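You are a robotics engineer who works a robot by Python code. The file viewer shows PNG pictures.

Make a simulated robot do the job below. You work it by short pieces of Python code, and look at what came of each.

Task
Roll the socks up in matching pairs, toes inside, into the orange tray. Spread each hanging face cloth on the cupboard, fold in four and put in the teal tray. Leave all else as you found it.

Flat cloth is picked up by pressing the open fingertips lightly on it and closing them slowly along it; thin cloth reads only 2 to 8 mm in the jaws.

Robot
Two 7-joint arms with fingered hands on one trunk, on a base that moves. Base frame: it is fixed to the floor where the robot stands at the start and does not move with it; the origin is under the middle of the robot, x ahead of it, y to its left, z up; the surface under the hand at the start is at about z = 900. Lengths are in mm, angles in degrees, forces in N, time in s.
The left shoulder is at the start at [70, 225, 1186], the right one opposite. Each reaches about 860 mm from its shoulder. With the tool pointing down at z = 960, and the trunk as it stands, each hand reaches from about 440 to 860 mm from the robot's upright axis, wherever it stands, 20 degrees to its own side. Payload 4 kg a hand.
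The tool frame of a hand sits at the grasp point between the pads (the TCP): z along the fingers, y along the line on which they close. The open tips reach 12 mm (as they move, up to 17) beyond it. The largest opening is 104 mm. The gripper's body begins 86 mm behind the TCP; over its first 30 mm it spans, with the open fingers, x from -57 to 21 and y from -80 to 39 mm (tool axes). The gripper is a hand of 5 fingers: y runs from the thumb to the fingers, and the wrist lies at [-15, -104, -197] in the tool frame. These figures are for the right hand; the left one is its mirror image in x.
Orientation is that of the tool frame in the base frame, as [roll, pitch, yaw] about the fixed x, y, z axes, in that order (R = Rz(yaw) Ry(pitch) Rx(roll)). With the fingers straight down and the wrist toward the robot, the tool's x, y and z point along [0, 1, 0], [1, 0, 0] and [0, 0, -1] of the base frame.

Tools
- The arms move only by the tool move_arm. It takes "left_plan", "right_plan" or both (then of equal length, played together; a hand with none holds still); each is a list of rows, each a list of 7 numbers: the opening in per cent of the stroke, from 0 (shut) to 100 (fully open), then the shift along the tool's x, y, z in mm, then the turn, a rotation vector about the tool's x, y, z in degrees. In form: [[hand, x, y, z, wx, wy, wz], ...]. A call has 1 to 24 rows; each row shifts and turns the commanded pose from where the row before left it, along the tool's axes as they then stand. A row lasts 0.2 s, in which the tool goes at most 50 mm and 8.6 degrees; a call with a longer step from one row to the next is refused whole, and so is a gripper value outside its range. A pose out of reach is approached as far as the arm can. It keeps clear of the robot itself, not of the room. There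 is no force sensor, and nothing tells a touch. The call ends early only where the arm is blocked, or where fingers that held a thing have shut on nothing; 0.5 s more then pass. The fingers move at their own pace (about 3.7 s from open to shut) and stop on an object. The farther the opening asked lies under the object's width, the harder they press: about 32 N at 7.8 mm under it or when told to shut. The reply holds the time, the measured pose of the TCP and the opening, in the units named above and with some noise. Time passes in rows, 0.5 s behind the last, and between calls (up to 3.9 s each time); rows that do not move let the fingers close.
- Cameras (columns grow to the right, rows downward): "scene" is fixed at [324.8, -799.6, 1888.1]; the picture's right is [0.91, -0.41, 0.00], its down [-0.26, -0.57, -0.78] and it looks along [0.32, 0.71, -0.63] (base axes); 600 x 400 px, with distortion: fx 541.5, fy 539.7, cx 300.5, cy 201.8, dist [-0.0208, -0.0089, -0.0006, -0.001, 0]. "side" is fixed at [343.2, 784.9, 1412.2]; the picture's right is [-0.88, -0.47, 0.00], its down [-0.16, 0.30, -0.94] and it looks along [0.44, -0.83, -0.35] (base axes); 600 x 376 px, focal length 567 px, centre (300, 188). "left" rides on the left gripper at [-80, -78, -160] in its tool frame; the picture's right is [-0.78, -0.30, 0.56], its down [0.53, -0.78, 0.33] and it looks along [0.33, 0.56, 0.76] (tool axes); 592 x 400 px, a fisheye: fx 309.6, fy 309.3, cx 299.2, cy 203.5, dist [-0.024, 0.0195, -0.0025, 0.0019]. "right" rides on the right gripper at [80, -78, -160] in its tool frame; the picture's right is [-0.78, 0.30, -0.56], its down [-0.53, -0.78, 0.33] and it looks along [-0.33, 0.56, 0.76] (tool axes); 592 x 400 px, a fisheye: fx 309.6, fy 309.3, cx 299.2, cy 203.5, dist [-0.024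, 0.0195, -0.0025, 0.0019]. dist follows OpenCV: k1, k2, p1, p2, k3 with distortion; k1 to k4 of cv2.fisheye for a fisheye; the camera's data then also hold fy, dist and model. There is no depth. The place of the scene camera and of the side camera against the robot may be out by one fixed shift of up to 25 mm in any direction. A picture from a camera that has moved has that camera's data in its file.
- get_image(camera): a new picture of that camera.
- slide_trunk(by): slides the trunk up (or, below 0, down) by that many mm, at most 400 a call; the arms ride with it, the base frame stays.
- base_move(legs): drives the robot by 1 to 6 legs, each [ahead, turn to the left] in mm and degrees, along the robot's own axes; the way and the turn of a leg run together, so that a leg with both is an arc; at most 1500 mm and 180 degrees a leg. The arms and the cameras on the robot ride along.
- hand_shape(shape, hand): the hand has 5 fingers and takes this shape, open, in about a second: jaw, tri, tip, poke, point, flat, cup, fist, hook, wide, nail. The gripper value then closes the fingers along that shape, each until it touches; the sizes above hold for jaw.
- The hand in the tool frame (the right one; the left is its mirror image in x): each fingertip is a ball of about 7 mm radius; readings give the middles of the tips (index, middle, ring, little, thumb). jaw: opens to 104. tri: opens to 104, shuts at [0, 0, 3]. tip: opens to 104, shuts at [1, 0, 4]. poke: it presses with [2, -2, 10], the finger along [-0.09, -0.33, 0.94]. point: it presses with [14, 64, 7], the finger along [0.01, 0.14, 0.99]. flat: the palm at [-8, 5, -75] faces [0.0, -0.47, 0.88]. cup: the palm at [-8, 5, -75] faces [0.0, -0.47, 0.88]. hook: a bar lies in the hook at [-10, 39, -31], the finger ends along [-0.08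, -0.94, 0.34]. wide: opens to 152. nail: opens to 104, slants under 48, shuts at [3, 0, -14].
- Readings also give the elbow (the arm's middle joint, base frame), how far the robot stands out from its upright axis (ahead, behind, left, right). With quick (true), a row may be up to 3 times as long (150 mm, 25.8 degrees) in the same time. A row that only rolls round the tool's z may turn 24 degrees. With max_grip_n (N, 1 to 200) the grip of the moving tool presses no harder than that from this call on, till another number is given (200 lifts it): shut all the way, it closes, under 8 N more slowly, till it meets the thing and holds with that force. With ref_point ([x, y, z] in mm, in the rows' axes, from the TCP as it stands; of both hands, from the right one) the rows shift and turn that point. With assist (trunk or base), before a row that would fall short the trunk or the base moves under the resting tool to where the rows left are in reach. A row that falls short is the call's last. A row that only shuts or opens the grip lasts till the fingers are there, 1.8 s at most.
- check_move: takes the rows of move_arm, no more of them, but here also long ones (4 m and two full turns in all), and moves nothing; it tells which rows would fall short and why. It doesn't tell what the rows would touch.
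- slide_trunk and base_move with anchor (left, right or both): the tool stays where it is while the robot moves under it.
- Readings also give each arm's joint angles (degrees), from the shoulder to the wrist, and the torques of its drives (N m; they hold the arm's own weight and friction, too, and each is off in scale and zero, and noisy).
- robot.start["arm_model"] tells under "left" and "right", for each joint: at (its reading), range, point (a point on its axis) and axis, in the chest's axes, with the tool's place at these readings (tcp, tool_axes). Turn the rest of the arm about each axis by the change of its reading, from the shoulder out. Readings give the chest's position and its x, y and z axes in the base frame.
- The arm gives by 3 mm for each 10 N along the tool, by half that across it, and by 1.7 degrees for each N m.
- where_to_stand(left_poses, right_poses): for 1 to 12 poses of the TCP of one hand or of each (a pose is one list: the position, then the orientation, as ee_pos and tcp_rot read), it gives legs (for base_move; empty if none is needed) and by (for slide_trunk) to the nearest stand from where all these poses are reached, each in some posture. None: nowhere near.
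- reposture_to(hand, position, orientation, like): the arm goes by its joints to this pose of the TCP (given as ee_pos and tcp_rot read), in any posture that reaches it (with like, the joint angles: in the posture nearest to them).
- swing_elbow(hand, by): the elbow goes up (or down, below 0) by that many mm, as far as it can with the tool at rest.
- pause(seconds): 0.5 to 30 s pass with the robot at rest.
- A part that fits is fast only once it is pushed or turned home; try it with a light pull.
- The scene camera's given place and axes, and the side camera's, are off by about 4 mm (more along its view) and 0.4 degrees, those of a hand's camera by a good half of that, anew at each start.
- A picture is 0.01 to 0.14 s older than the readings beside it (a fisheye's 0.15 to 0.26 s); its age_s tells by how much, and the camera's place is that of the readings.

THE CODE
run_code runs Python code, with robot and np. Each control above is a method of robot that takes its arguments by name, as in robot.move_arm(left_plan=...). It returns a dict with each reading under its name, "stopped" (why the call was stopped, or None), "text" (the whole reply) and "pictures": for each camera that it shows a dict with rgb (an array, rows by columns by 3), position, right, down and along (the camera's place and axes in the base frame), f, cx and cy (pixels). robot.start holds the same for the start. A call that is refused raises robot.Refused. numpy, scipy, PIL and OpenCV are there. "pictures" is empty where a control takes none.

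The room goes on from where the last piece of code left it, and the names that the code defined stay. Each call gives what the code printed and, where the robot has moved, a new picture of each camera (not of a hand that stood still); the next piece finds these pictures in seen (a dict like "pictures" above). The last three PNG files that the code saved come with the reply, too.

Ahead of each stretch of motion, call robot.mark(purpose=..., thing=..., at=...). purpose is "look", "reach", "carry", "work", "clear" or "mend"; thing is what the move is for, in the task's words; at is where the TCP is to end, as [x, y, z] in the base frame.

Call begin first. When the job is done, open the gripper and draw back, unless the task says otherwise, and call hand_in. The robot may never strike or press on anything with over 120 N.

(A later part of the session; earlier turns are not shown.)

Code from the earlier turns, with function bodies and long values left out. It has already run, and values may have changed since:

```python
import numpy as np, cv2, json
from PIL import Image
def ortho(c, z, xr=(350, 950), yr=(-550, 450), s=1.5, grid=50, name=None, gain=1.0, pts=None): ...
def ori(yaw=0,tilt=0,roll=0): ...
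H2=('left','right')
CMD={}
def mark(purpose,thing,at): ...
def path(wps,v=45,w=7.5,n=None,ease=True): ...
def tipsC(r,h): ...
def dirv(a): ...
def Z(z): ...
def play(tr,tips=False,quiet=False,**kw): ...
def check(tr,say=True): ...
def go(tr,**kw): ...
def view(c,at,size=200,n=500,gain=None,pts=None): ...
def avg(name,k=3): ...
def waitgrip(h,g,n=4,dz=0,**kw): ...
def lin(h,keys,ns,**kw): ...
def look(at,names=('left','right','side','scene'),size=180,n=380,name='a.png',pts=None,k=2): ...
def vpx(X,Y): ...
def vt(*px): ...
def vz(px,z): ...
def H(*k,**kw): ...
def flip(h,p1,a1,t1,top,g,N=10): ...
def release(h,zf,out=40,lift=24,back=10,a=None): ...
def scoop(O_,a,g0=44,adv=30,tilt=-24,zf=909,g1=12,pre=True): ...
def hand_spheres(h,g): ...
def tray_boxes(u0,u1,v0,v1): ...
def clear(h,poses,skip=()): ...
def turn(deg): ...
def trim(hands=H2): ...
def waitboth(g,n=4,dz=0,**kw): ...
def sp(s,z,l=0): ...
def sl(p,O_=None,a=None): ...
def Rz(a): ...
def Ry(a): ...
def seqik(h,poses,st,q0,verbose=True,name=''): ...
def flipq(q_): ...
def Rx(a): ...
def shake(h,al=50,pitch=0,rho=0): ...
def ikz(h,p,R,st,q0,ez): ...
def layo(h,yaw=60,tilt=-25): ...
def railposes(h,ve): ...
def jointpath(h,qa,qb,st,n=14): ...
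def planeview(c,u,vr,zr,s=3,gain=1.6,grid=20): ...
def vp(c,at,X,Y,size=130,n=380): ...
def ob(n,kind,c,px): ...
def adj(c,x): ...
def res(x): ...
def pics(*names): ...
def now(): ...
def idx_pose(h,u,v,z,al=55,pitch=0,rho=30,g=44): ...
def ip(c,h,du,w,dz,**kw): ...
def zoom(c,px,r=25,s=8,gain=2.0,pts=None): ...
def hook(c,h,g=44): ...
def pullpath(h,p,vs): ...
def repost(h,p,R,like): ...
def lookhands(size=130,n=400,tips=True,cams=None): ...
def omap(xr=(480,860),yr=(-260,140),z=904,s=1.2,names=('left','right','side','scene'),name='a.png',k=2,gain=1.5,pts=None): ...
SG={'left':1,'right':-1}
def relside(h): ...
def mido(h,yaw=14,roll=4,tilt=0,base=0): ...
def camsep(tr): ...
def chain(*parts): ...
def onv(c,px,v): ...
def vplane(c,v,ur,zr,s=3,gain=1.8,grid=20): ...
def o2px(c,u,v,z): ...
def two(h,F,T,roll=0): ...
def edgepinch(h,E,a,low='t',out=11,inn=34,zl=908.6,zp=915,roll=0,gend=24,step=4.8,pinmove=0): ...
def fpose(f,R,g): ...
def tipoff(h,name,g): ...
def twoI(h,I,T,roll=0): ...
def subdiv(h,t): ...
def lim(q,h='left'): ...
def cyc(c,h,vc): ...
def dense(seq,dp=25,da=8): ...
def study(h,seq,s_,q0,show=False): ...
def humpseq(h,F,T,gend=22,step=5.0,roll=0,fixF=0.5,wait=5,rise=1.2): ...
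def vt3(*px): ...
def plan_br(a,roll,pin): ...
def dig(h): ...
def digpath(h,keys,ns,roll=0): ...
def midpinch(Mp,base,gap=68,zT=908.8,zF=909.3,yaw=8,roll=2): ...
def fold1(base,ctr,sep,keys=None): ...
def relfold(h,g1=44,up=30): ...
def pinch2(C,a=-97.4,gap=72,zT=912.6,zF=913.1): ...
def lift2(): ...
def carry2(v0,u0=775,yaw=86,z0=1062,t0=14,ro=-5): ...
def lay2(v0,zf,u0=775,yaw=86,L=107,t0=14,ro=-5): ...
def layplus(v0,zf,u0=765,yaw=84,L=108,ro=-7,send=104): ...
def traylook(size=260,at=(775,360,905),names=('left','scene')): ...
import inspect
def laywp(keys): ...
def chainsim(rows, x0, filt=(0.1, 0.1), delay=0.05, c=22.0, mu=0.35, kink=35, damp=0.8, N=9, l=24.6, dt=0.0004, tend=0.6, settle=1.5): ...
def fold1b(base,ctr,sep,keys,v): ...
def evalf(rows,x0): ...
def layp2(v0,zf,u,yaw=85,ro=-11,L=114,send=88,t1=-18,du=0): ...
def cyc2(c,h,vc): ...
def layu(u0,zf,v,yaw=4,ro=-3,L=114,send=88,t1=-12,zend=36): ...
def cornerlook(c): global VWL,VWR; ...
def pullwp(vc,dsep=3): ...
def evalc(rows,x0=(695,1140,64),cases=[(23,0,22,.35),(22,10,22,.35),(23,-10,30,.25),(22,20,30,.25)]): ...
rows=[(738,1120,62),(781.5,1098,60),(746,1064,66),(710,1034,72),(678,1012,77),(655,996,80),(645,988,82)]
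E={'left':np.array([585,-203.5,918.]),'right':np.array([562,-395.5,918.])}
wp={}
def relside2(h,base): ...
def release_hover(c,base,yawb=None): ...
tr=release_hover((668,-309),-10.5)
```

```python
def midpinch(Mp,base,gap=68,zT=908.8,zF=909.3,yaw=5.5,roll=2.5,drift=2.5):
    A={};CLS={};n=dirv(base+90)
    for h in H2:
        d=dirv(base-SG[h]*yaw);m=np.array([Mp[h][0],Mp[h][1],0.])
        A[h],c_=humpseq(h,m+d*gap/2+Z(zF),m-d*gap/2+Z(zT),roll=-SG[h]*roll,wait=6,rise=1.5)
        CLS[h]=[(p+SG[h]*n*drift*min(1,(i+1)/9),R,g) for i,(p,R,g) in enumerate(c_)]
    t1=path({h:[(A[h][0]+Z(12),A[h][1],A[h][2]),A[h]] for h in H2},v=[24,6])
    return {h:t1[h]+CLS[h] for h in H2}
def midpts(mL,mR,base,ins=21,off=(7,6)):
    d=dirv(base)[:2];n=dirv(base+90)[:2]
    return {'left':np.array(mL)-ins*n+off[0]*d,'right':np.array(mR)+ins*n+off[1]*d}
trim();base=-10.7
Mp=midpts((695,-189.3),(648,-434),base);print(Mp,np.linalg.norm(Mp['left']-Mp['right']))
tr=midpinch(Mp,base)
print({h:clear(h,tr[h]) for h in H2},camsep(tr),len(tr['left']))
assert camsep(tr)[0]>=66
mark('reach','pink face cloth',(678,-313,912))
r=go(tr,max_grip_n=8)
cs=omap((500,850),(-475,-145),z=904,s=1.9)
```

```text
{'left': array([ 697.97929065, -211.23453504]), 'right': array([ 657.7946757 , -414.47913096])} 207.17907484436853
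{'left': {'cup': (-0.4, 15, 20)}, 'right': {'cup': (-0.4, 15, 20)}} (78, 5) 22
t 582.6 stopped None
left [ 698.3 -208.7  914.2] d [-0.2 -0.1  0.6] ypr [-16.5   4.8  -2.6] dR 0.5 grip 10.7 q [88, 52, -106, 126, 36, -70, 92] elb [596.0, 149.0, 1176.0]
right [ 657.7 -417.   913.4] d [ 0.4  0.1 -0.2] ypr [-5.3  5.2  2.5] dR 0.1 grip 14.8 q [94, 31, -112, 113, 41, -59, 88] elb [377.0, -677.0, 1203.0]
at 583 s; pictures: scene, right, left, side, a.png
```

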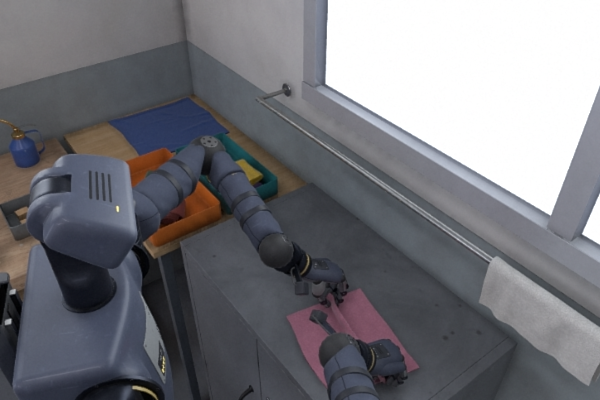

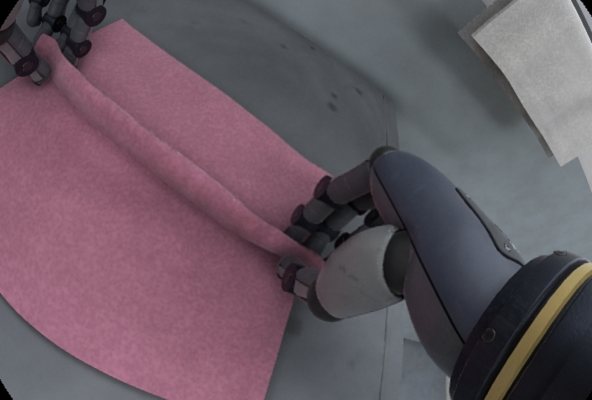

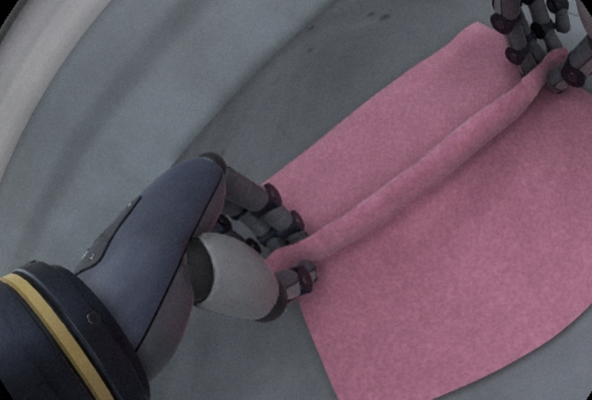

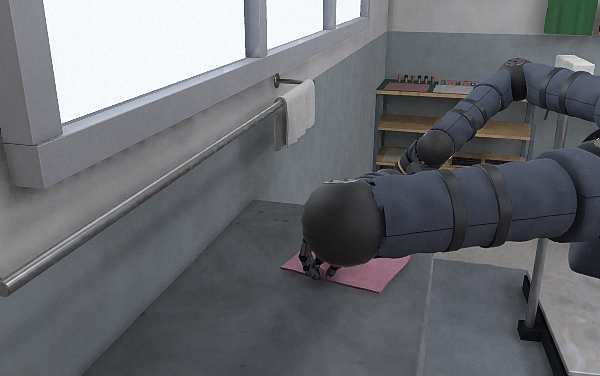

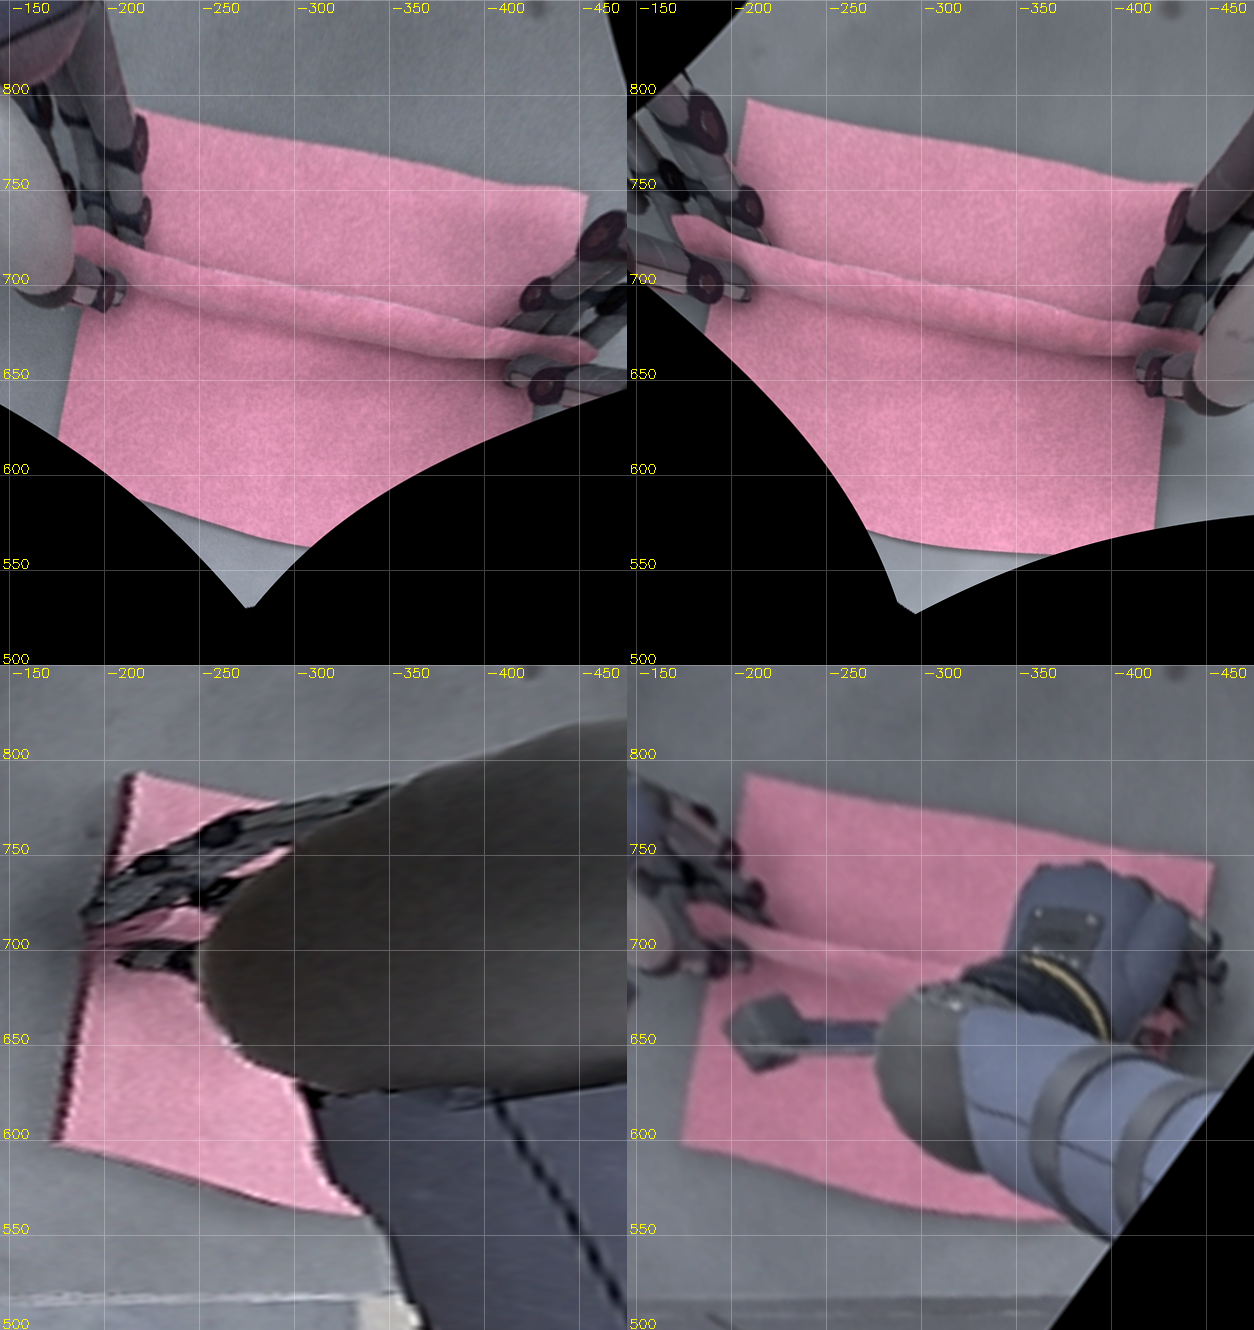

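```python
def fold1(base,ctr,sep,yaw=5.5,roll=2.5):
    d=dirv(base);n=dirv(base+90);ctr=np.array([ctr[0],ctr[1],0.])
    P0={h:CMD[h][0].copy() for h in H2};R0_={h:CMD[h][1] for h in H2}
    def K(h,s,z,t): return (ctr+s*d+SG[h]*sep/2*n+Z(z),mido(h,yaw,roll,t,base),2)
    s0=float(((P0['left']+P0['right'])/2-ctr)@d)
    keys=[(s0+22,990,2),(128,1030,0),(150,1030,0),(146,1018,0),(122,1008,0),(90,996,2),(54,968,6),(22,934,10),(0,921.5,12)]
    wp={h:[(P0[h]+Z(1),R0_[h],2),(P0[h]+Z(8),R0_[h],2)]+[K(h,*k) for k in keys] for h in H2}
    return path(wp,v=[.7,5,18,20,14,10,16,18,18,16,10])
sep=np.linalg.norm(CMD['left'][0]-CMD['right'][0]);print(sep)
tr=fold1(base,(634,-304.5),sep+1)
print({h:clear(h,tr[h]) for h in H2},camsep(tr),len(tr['left']))
mark('work','pink face cloth',(634,-304.5,921))
r=go(tr)
cs=omap((560,800),(-470,-160),z=907,s=2.4,k=3)
Image.fromarray(vplane(cs['side'],-186,(600,800),(880,980),6,1.8,10)).save('b.png')
```

```text
212.51417850727552
{'left': {'cup': (1.5, 0, 20)}, 'right': {'cup': (1.5, 0, 20)}} (83, 12) 26
t 588.8 stopped None
left [ 653.7 -199.7  921.8] d [-0.2 -0.1  0.3] ypr [-16.2  11.6  -2.7] dR 0.4 grip 10.7 q [86, 53, -108, 138, 22, -80, 101] elb [591.0, 158.0, 1166.0]
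right [ 614.3 -409.7  921.1] d [ 0.2 -0.3 -0.4] ypr [-5.2 11.7  2.6] dR 0.3 grip 11.5 q [93, 35, -113, 125, 27, -66, 98] elb [361.0, -692.0, 1195.0]
at 589 s; pictures: scene, right, left, side, a.png, b.png
```

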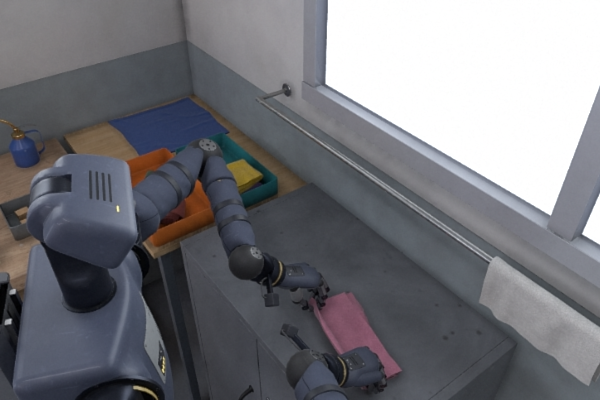

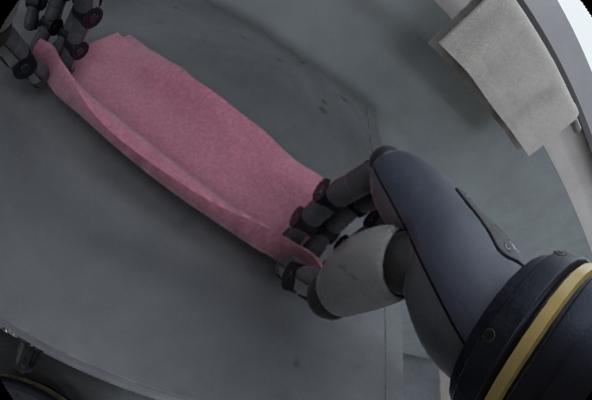

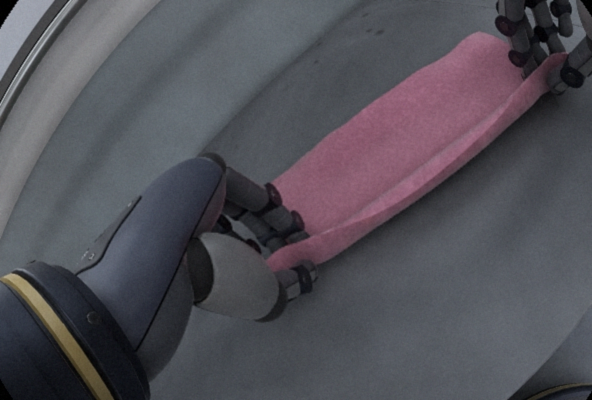

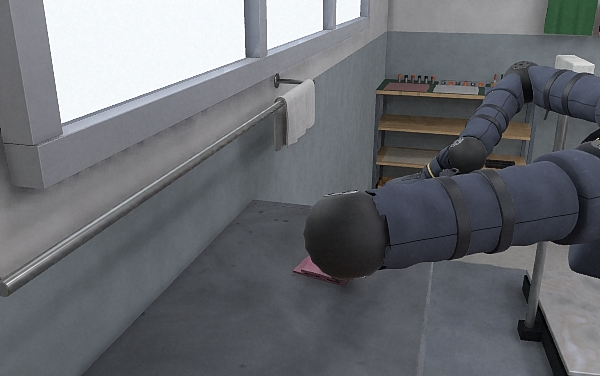

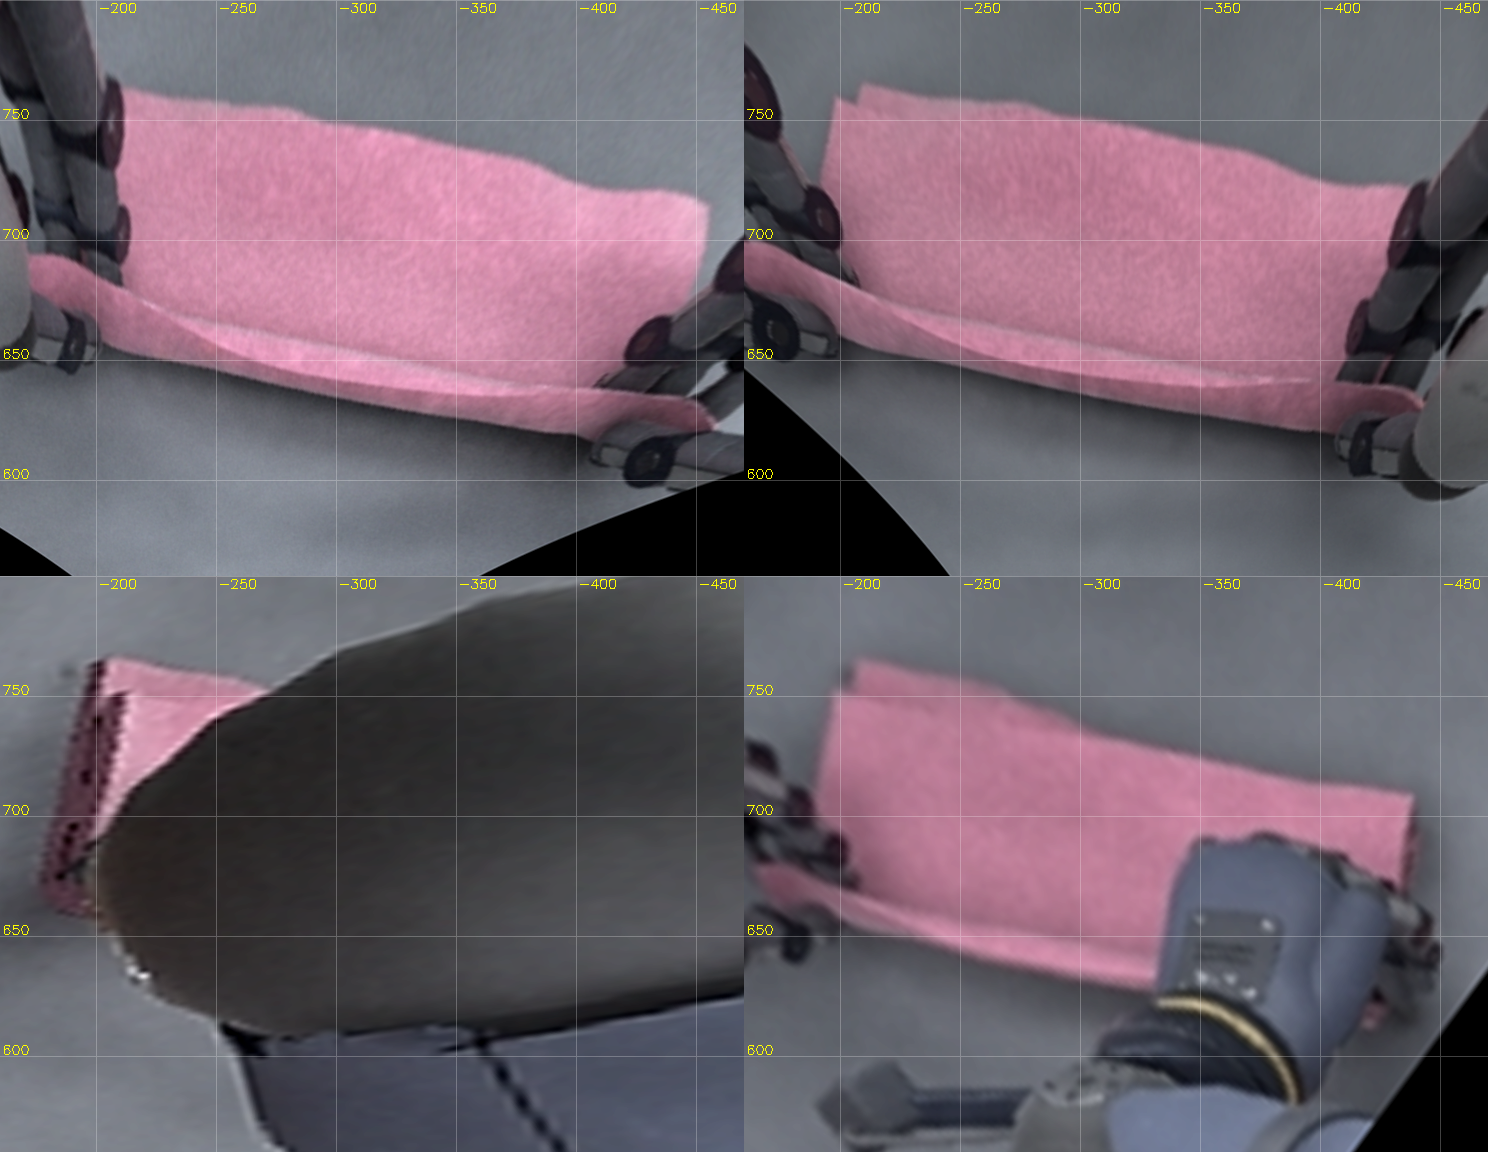

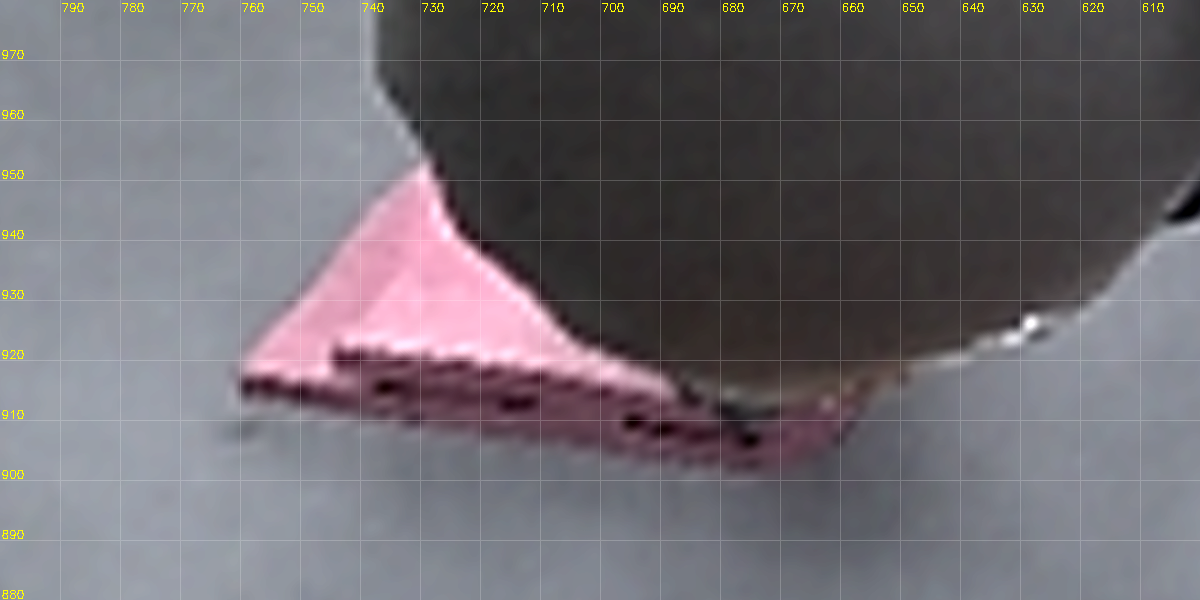

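```python
cs={m:avg(m,6) for m in ('scene','right','left')}
Image.fromarray(np.hstack([view(cs['scene'],(690,-420,912),120,640),view(cs['scene'],(735,-290,912),160,640),view(cs['right'],(735,-290,912),200,640)])).save('a.png')
```

```text
at 589 s; pictures: a.png
```

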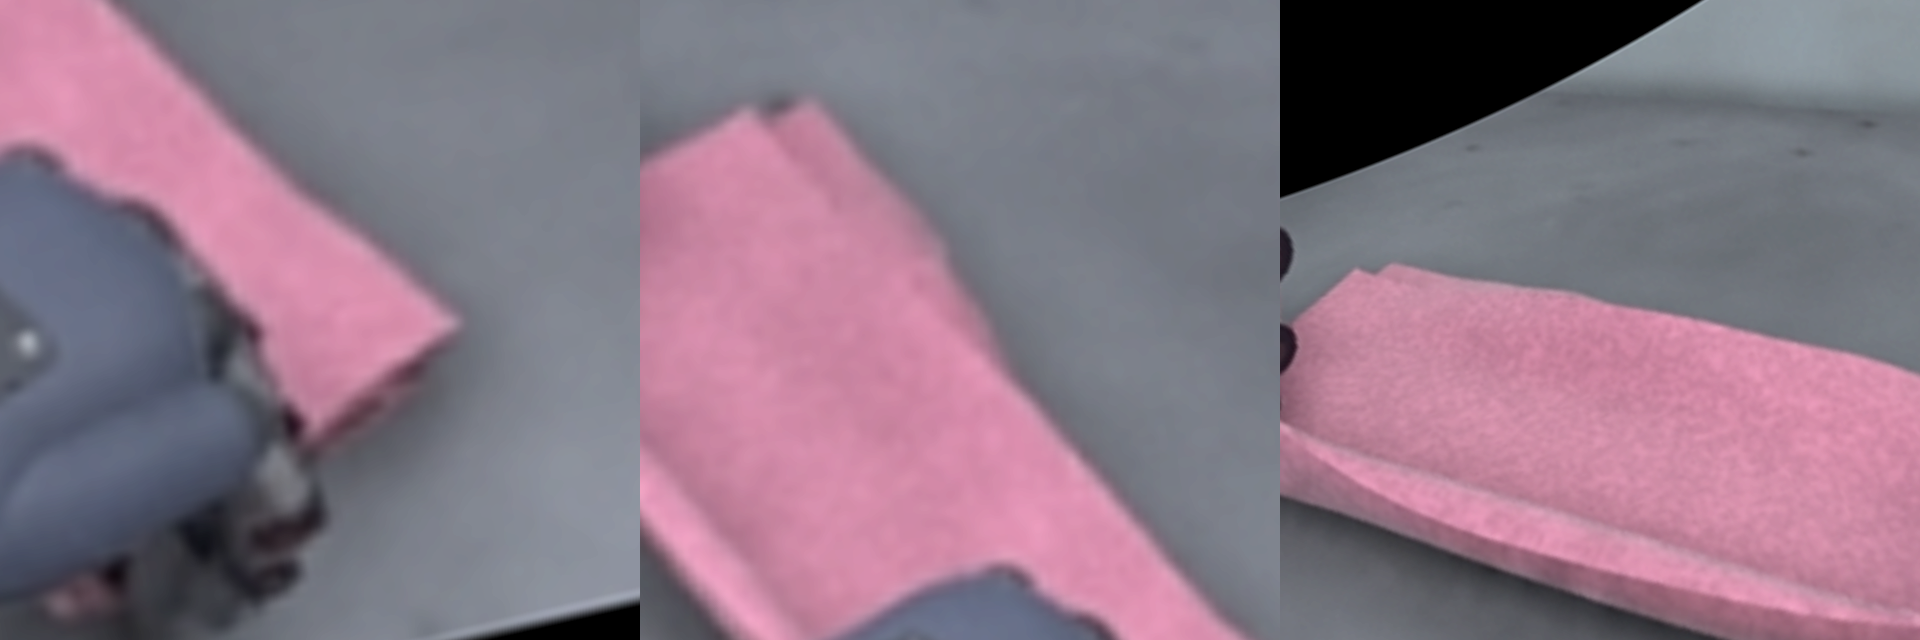

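```python
def evalf(rows,x0,cases=[(22.5,20,22,.35),(22.5,45,22,.35),(23.5,45,30,.25),(21.5,35,30,.25)]):
    res=[]
    for filt,delay in [((0.1,0.1),0.05),((0.04,0.04),0.17),((0.19,0.02),0.04)]:
        for l,kink,c,mu in cases:
            lg=chainsim(rows,x0,filt=filt,delay=delay,N=5,l=l,kink=kink,c=c,mu=mu,settle=0.8,dt=3e-4,tend=0.4);x=lg[-1]
            k=np.argmax(lg[:,-1,1]<903.5);d=lg[k,-1]-lg[k,-2]
            res.append('%s%d/%d'%('ok' if (np.diff(x[1:,0])>3).all() else 'XX',np.degrees(np.arctan2(d[0],-d[1])),lg[k,-1,0]))
    return res
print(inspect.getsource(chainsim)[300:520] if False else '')
tl=[(28,940),(8,926),(0,921.5)]
C={'a':((80,1040),[(125,1036),(170,1028),(125,995),(85,975),(52,958)]+tl),
   'b':((110,1040),[(175,1028),(115,992),(62,962)]+tl),
   'c':((60,1040),[(120,1036),(180,1026),(115,990),(62,962)]+tl),
   'd':((110,1040),[(175,1034),(110,1000),(62,965)]+tl),
   'e':((110,1036),[(178,1020),(108,985),(58,958)]+tl),
   'f':((130,1036),[(178,1026),(135,1002),(95,982),(58,960)]+tl),
   'g':((100,1040),[(180,1030),(100,985),(50,955)]+tl)}
for n,(x0,rw) in C.items(): print(n,evalf([(600+a,b,160) for a,b in rw],(600+x0[0],x0[1],160)))
```

```text
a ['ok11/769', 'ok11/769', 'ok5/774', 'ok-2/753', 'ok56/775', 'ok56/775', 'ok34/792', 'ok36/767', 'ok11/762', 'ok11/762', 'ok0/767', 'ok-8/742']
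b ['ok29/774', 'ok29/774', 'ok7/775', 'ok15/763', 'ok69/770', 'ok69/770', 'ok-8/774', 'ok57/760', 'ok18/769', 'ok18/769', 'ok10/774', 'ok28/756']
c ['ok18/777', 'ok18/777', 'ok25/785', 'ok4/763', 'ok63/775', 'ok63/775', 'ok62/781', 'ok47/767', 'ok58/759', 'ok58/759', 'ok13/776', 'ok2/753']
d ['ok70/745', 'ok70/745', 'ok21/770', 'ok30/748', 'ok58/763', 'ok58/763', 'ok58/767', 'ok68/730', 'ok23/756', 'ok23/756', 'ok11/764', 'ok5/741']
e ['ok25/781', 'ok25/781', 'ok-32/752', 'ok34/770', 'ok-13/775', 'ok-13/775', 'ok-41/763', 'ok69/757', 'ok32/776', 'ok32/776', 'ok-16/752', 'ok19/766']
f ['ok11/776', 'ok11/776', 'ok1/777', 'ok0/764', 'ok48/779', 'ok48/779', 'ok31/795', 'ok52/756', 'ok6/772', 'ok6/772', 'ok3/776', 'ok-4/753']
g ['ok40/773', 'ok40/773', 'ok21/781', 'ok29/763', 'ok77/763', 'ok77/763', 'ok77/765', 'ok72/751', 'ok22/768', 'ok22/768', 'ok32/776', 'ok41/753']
at 589 s; pictures: none, as the robot has not moved
```

```python
FC=np.array([634,-304.5,0.]);SEP=sep+1
def FK(h,s,z,t): return (FC+s*dirv(base)+SG[h]*SEP/2*dirv(base+90)+Z(z),mido(h,5.5,2.5,t,base),2)
tr=path({h:[FK(h,*k) for k in [(12,940,10),(42,982,6),(80,1020,2),(105,1042,0)]] for h in H2},v=[14,20,20,14])
mark('mend','pink face cloth',FC+105*dirv(base)+Z(1042))
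r=go(tr)
```

```text
t 591.5 stopped None
left [ 757.  -220.  1042.5] d [ 0.  -0.9  0.5] ypr [-16.4  -0.1  -2.7] dR 0.3 grip 10.7 q [103, 49, -97, 111, 66, -73, 71] elb [599.0, 136.0, 1237.0]
right [ 718.  -429.3 1041.8] d [ 0.7 -0.4 -0.2] ypr [-5.1  0.1  2.4] dR 0.2 grip 11.5 q [108, 26, -105, 96, 74, -60, 63] elb [386.0, -653.0, 1275.0]
at 592 s; pictures: scene, right, left, side
```

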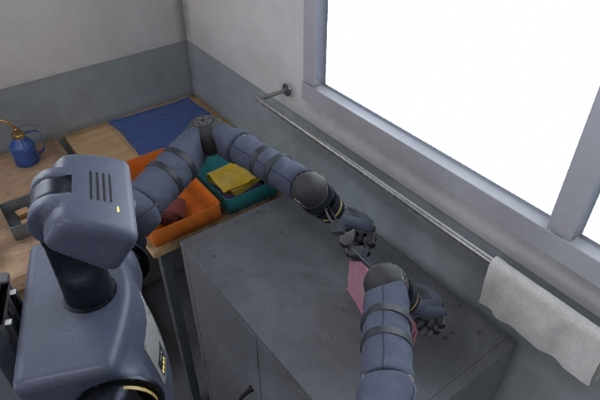

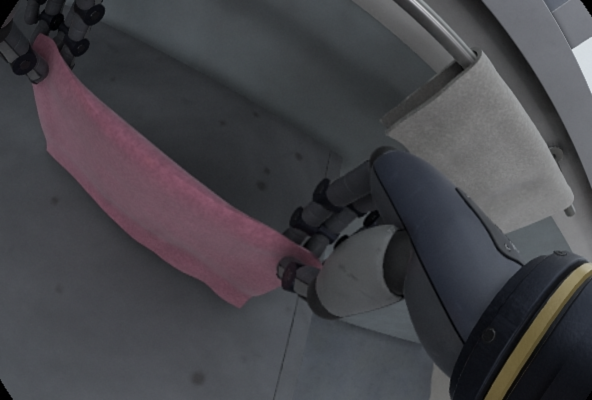

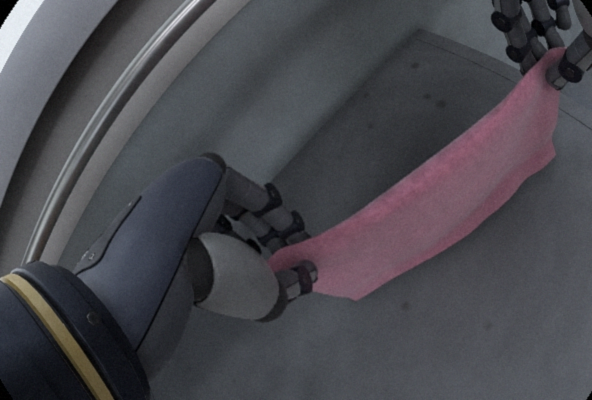

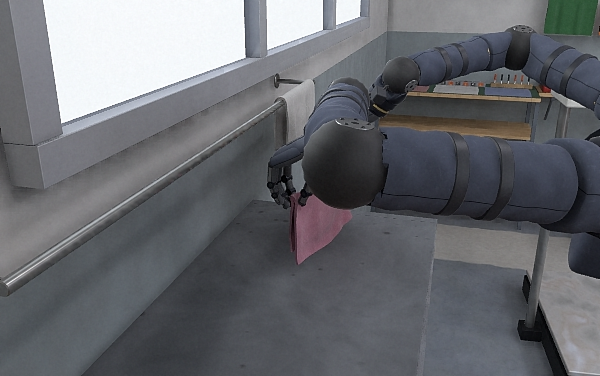

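```python
cs,row=look((737,-324,985),size=300,n=480,k=1)
Image.fromarray(vplane(cs['side'],-200,(690,830),(890,1060),4,1.8,10)).save('b.png')
```

```text
at 594 s; pictures: a.png, b.png
```

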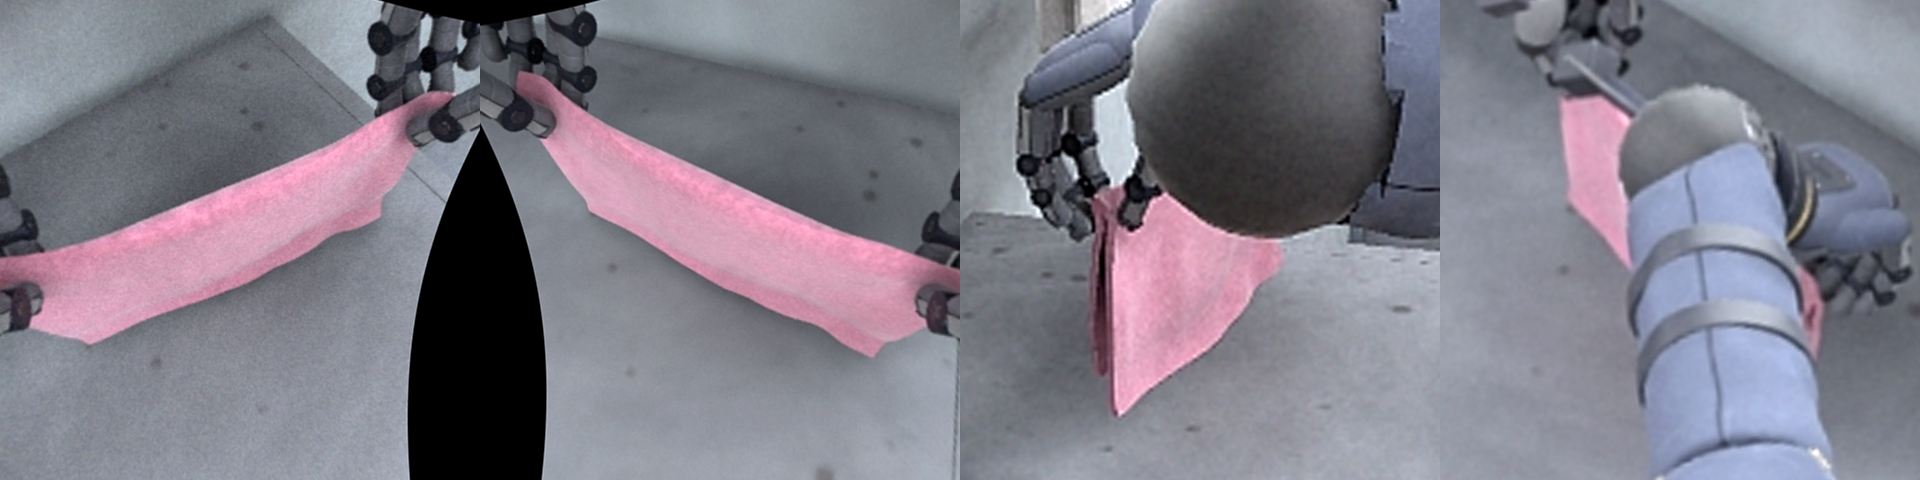

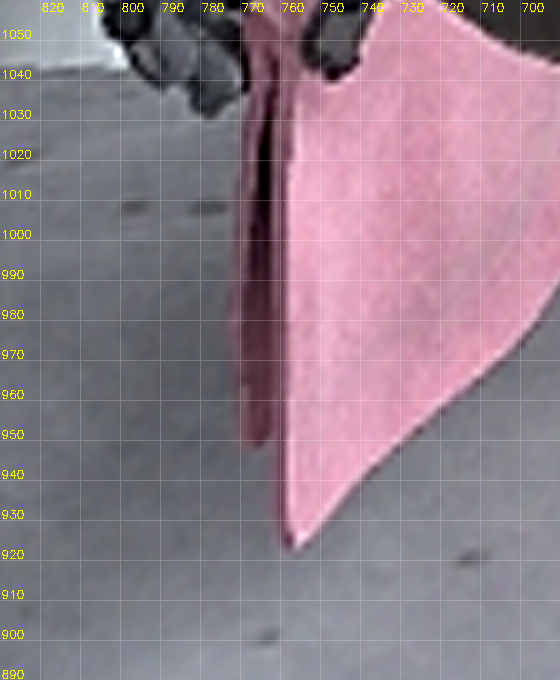

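```python
exec(inspect.getsource(chainsim).replace("rest[N-1]=-np.radians(kink);rest[4]=-np.radians(25)","rest[4]=-np.radians(25);rest[N-1]=-np.radians(kink)"))
cases=[(23.8,5,22,.35),(23.8,40,22,.35),(23,45,30,.25),(24.6,35,30,.25)]
C={'h':((105,1042),[(178,1036),(108,996),(57,963)]+tl),
   'i':((105,1042),[(180,1040),(110,1002),(58,966)]+tl),
   'j':((105,1042),[(180,1042),(115,1000),(60,966)]+tl),
   'k':((105,1042),[(182,1044),(105,1004),(52,966)]+tl),
   'l':((105,1042),[(180,1032),(100,992),(50,958)]+tl)}
for n,(x0,rw) in C.items(): print(n,evalf([(600+a,b,160) for a,b in rw],(600+x0[0],x0[1],160),cases))
tr={h:[FK(h,*k) for k in [(180,1040,0),(110,1002,2),(58,966,6)]] for h in H2};print({h:clear(h,tr[h]) for h in H2});check(tr)
```

```text
h ['ok41/777', 'ok19/774', 'ok1/762', 'ok10/779', 'ok70/772', 'ok61/773', 'ok46/764', 'ok59/775', 'ok57/768', 'ok11/769', 'ok10/757', 'ok12/774']
i ['ok59/766', 'ok12/771', 'ok18/756', 'ok13/775', 'ok54/772', 'ok47/772', 'ok63/741', 'ok76/751', 'ok49/766', 'ok51/759', 'ok-4/749', 'ok7/770']
j ['ok60/770', 'ok12/773', 'ok19/761', 'ok14/779', 'ok60/776', 'ok52/778', 'ok64/747', 'ok53/780', 'ok50/770', 'ok52/763', 'ok-2/753', 'ok8/773']
k ['ok57/761', 'ok63/749', 'ok12/749', 'ok12/769', 'ok89/739', 'ok38/765', 'ok31/756', 'ok50/770', 'ok41/762', 'ok13/758', 'ok-8/741', 'ok22/765']
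l ['ok50/777', 'ok28/775', 'ok10/765', 'ok-9/760', 'ok76/767', 'ok67/768', 'ok55/760', 'ok-16/773', 'ok34/774', 'ok18/771', 'ok0/759', 'ok10/776']
{'left': {'rail': (9.9, 0, 33)}, 'right': {}}
3 rows: every row is in reach
at 594 s; pictures: scene, side
```

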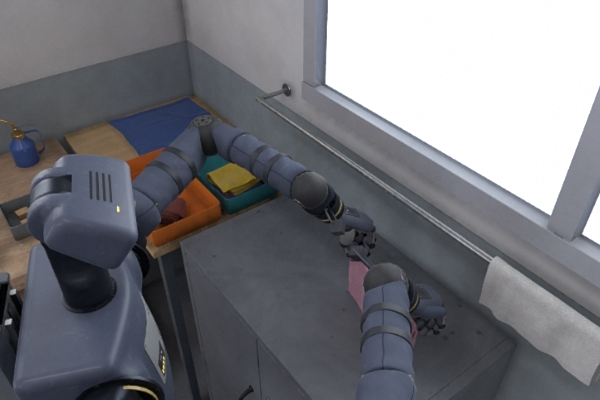

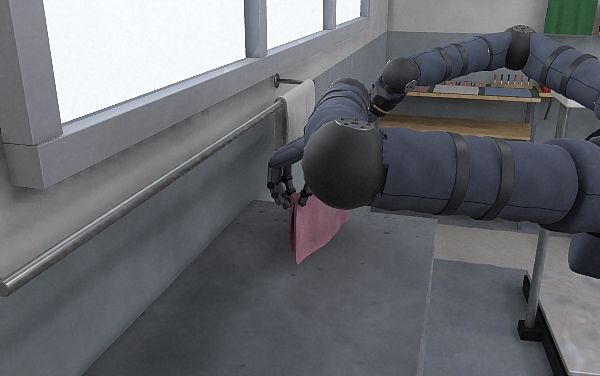

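```python
rows=[(175,1037,6),(107,997,6),(57,963,7),(28,940,10),(8,926,12),(0,921.5,12)]
tr={h:[FK(h,*k) for k in rows] for h in H2};print({h:clear(h,tr[h]) for h in H2},camsep(tr))
mark('mend','pink face cloth',FC+Z(921))
r=go(tr,quick=True)
cs=omap((560,800),(-470,-160),z=907,s=2.4,k=3)
Image.fromarray(np.hstack([view(cs['scene'],(690,-420,912),120,640),view(cs['scene'],(735,-290,912),160,640),view(cs['side'],(720,-200,912),160,640)])).save('b.png')
```

```text
{'left': {'cup': (8.2, 5, 20), 'rail': (16.8, 0, 32)}, 'right': {'cup': (8.2, 5, 20)}} (86, 0)
t 595.3 stopped None
left [ 653.5 -199.9  922.6] d [-0.3 -0.3  1.1] ypr [-16.3  11.7  -2.8] dR 0.4 grip 10.4 q [85, 53, -108, 137, 22, -80, 101] elb [591.0, 158.0, 1166.0]
right [ 614.6 -409.4  920.9] d [ 0.4 -0.  -0.6] ypr [-5.1 12.   2.4] dR 0.2 grip 11.5 q [93, 35, -114, 125, 26, -66, 98] elb [361.0, -691.0, 1197.0]
at 595 s; pictures: scene, right, left, side, a.png, b.png
```

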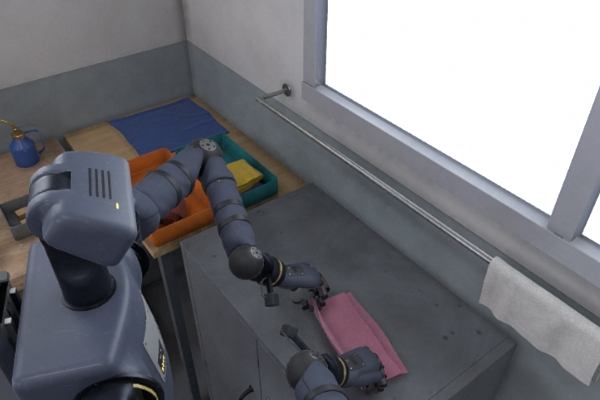

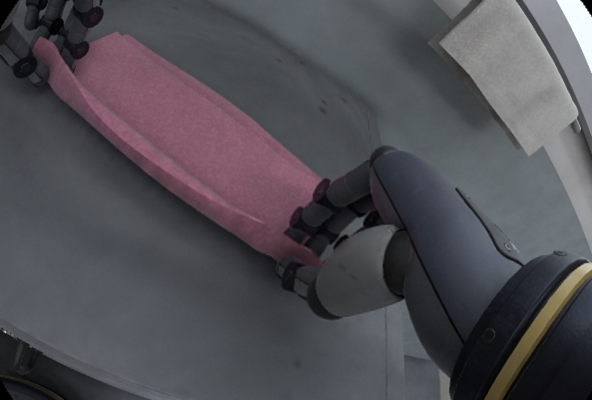

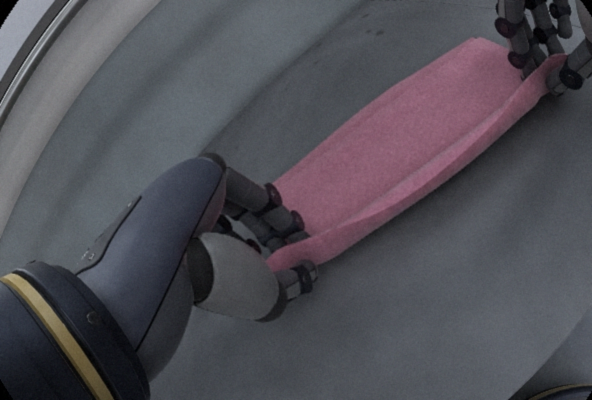

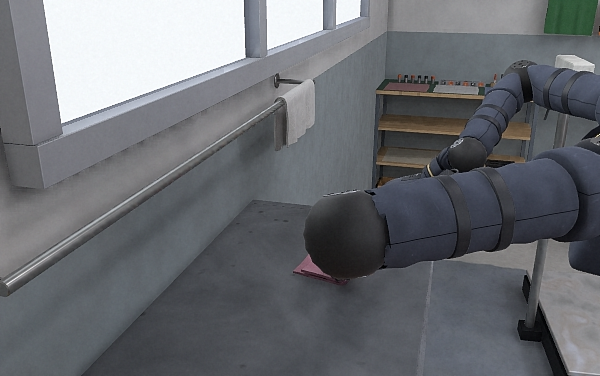

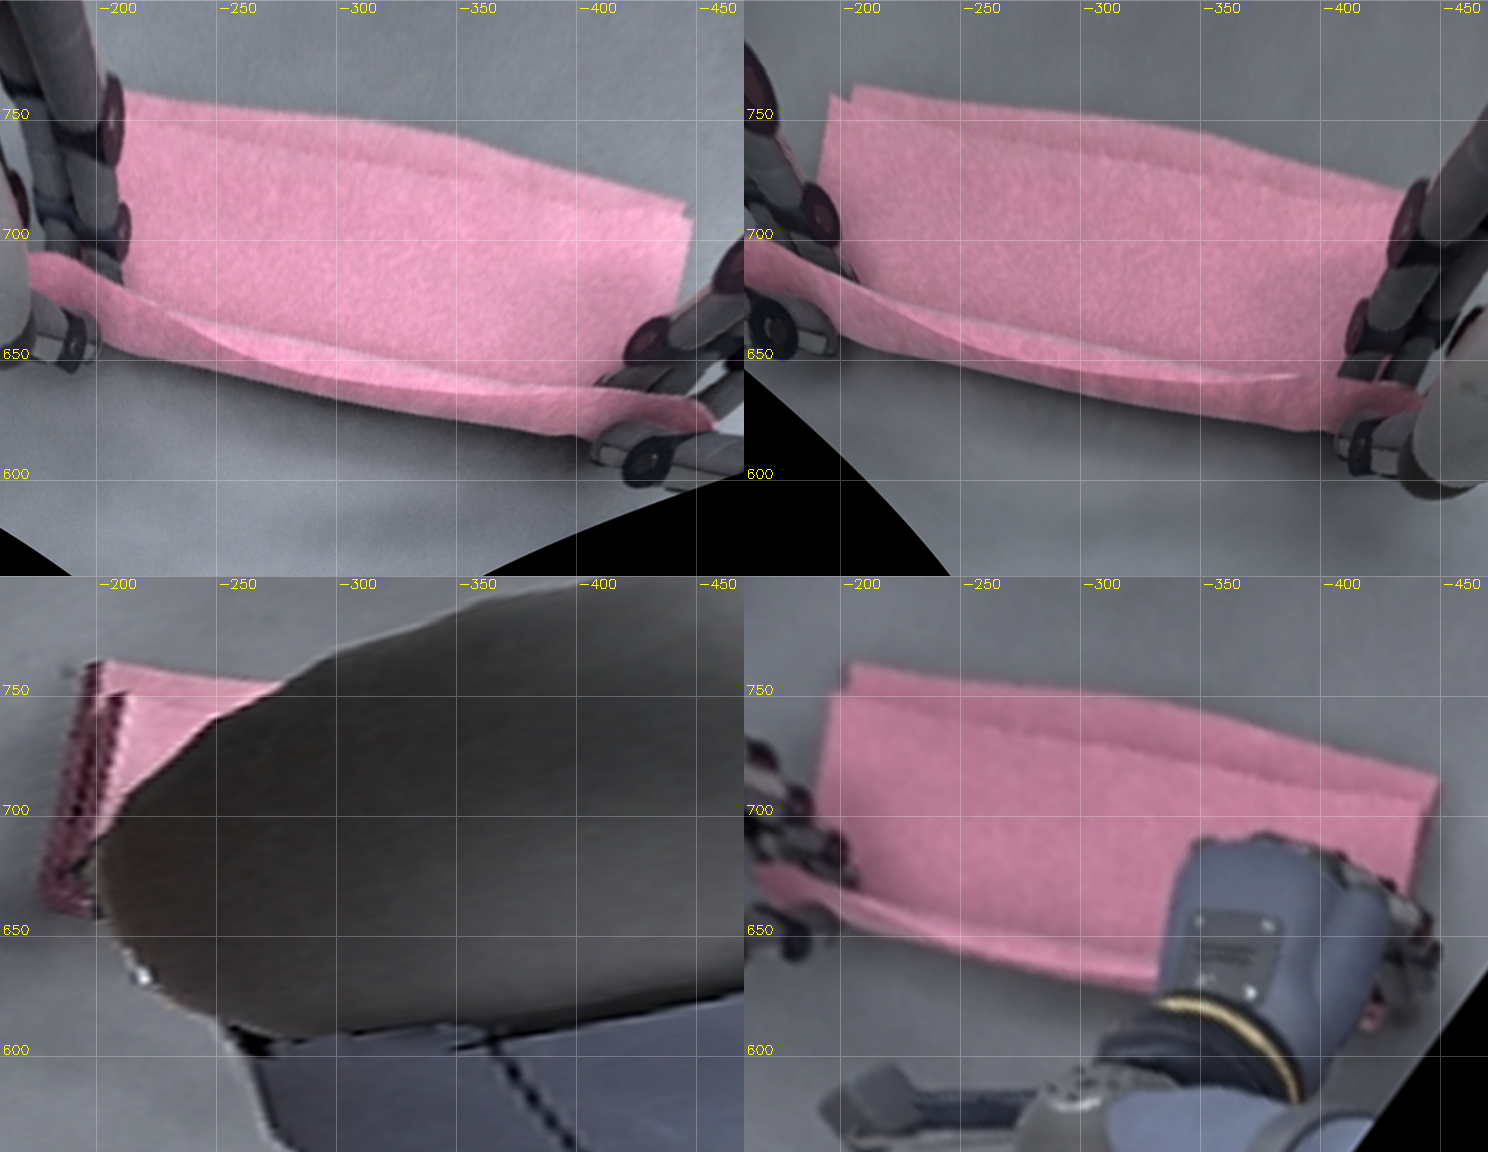

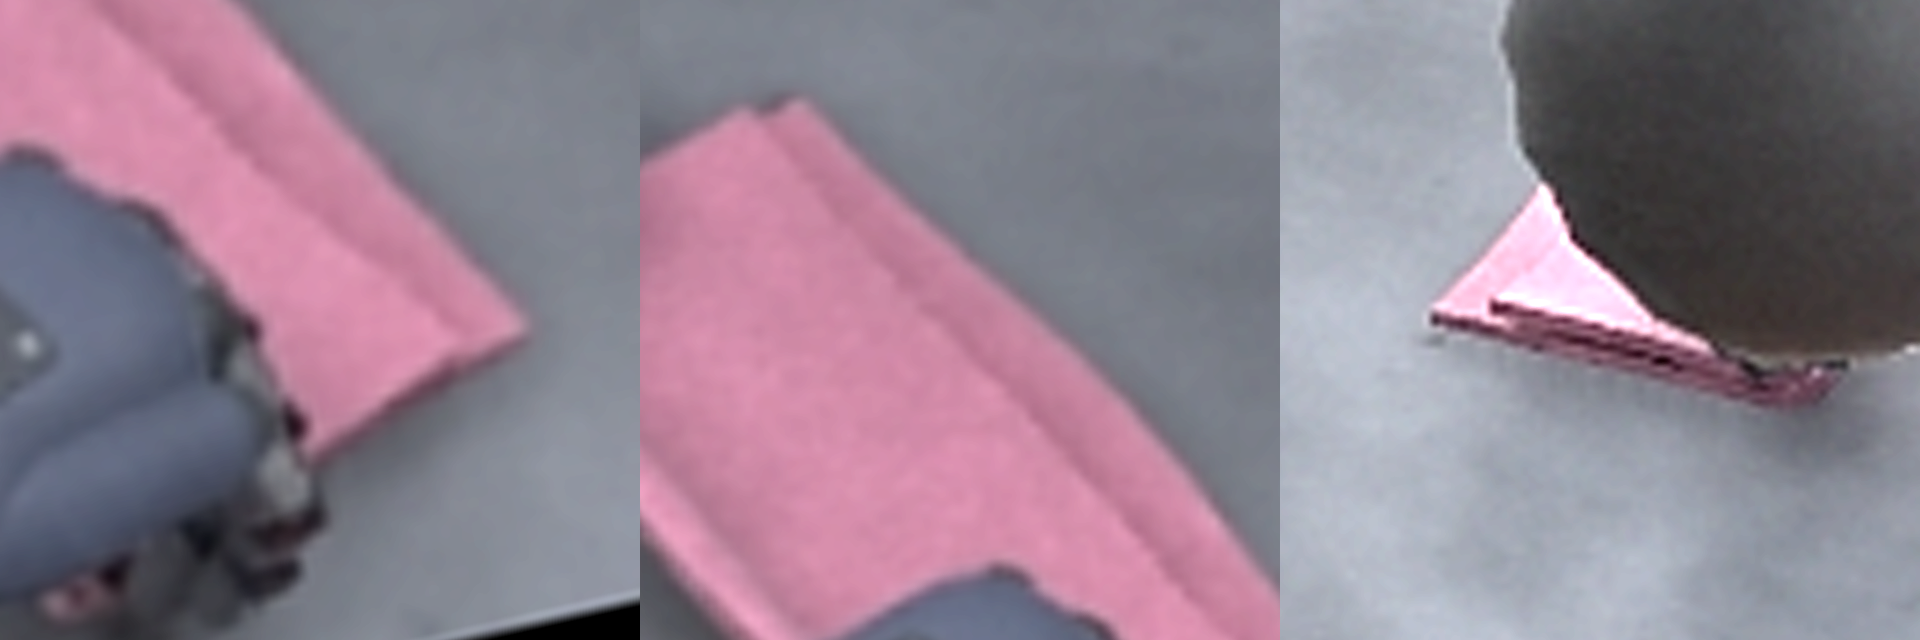

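```python
t1={h:relfold(h) for h in H2}
tr=chain(lambda:t1,lambda:path({'left':[((668,-240,985),ori(-56),56),((675,-308,985),ori(-100.7),57)],'right':[((630,-500,1000),ori(-18,-6,6),44),((660,-590,1035),ori(-36,-6,18),44)]},w=8))
print(camsep(tr),{h:clear(h,tr[h]) for h in H2})
mark('clear','pink face cloth',t1['left'][-1][0]);assert check(tr)
r=play(t1,quiet=True)
cs0={m:avg(m,2) for m in ('left','right')}
mark('reach','pink face cloth',(675,-308,985))
r=play({h:tr[h][7:] for h in H2})
cs=omap((560,800),(-480,-160),z=908,s=2.4,k=3)
Image.fromarray(np.hstack([ortho(cs0[m],908,(560,800),(-480,-160),2.4,50,None,1.5) for m in cs0])).save('b.png')
```

```text
(85, 3) {'left': {'cup': (7.5, 0, 20)}, 'right': {'cup': (7.5, 0, 20)}}
19 rows: every row is in reach
t 600.1 stopped None
left [ 674.5 -308.4  985.4] d [-0.5 -0.4  0.4] ypr [-1.008e+02  1.000e-01  0.000e+00] dR 0.1 grip 54.8 q [91, 40, -94, 98, 108, -53, -30] elb [622.0, 90.0, 1199.0]
right [ 660.5 -591.1 1034.5] d [ 0.5 -1.1 -0.5] ypr [-35.9  -5.9  18. ] dR 0.2 grip 44.4 q [106, 52, -105, 103, 73, -60, 80] elb [269.0, -739.0, 1248.0]
at 600 s; pictures: scene, right, left, side, a.png, b.png
```

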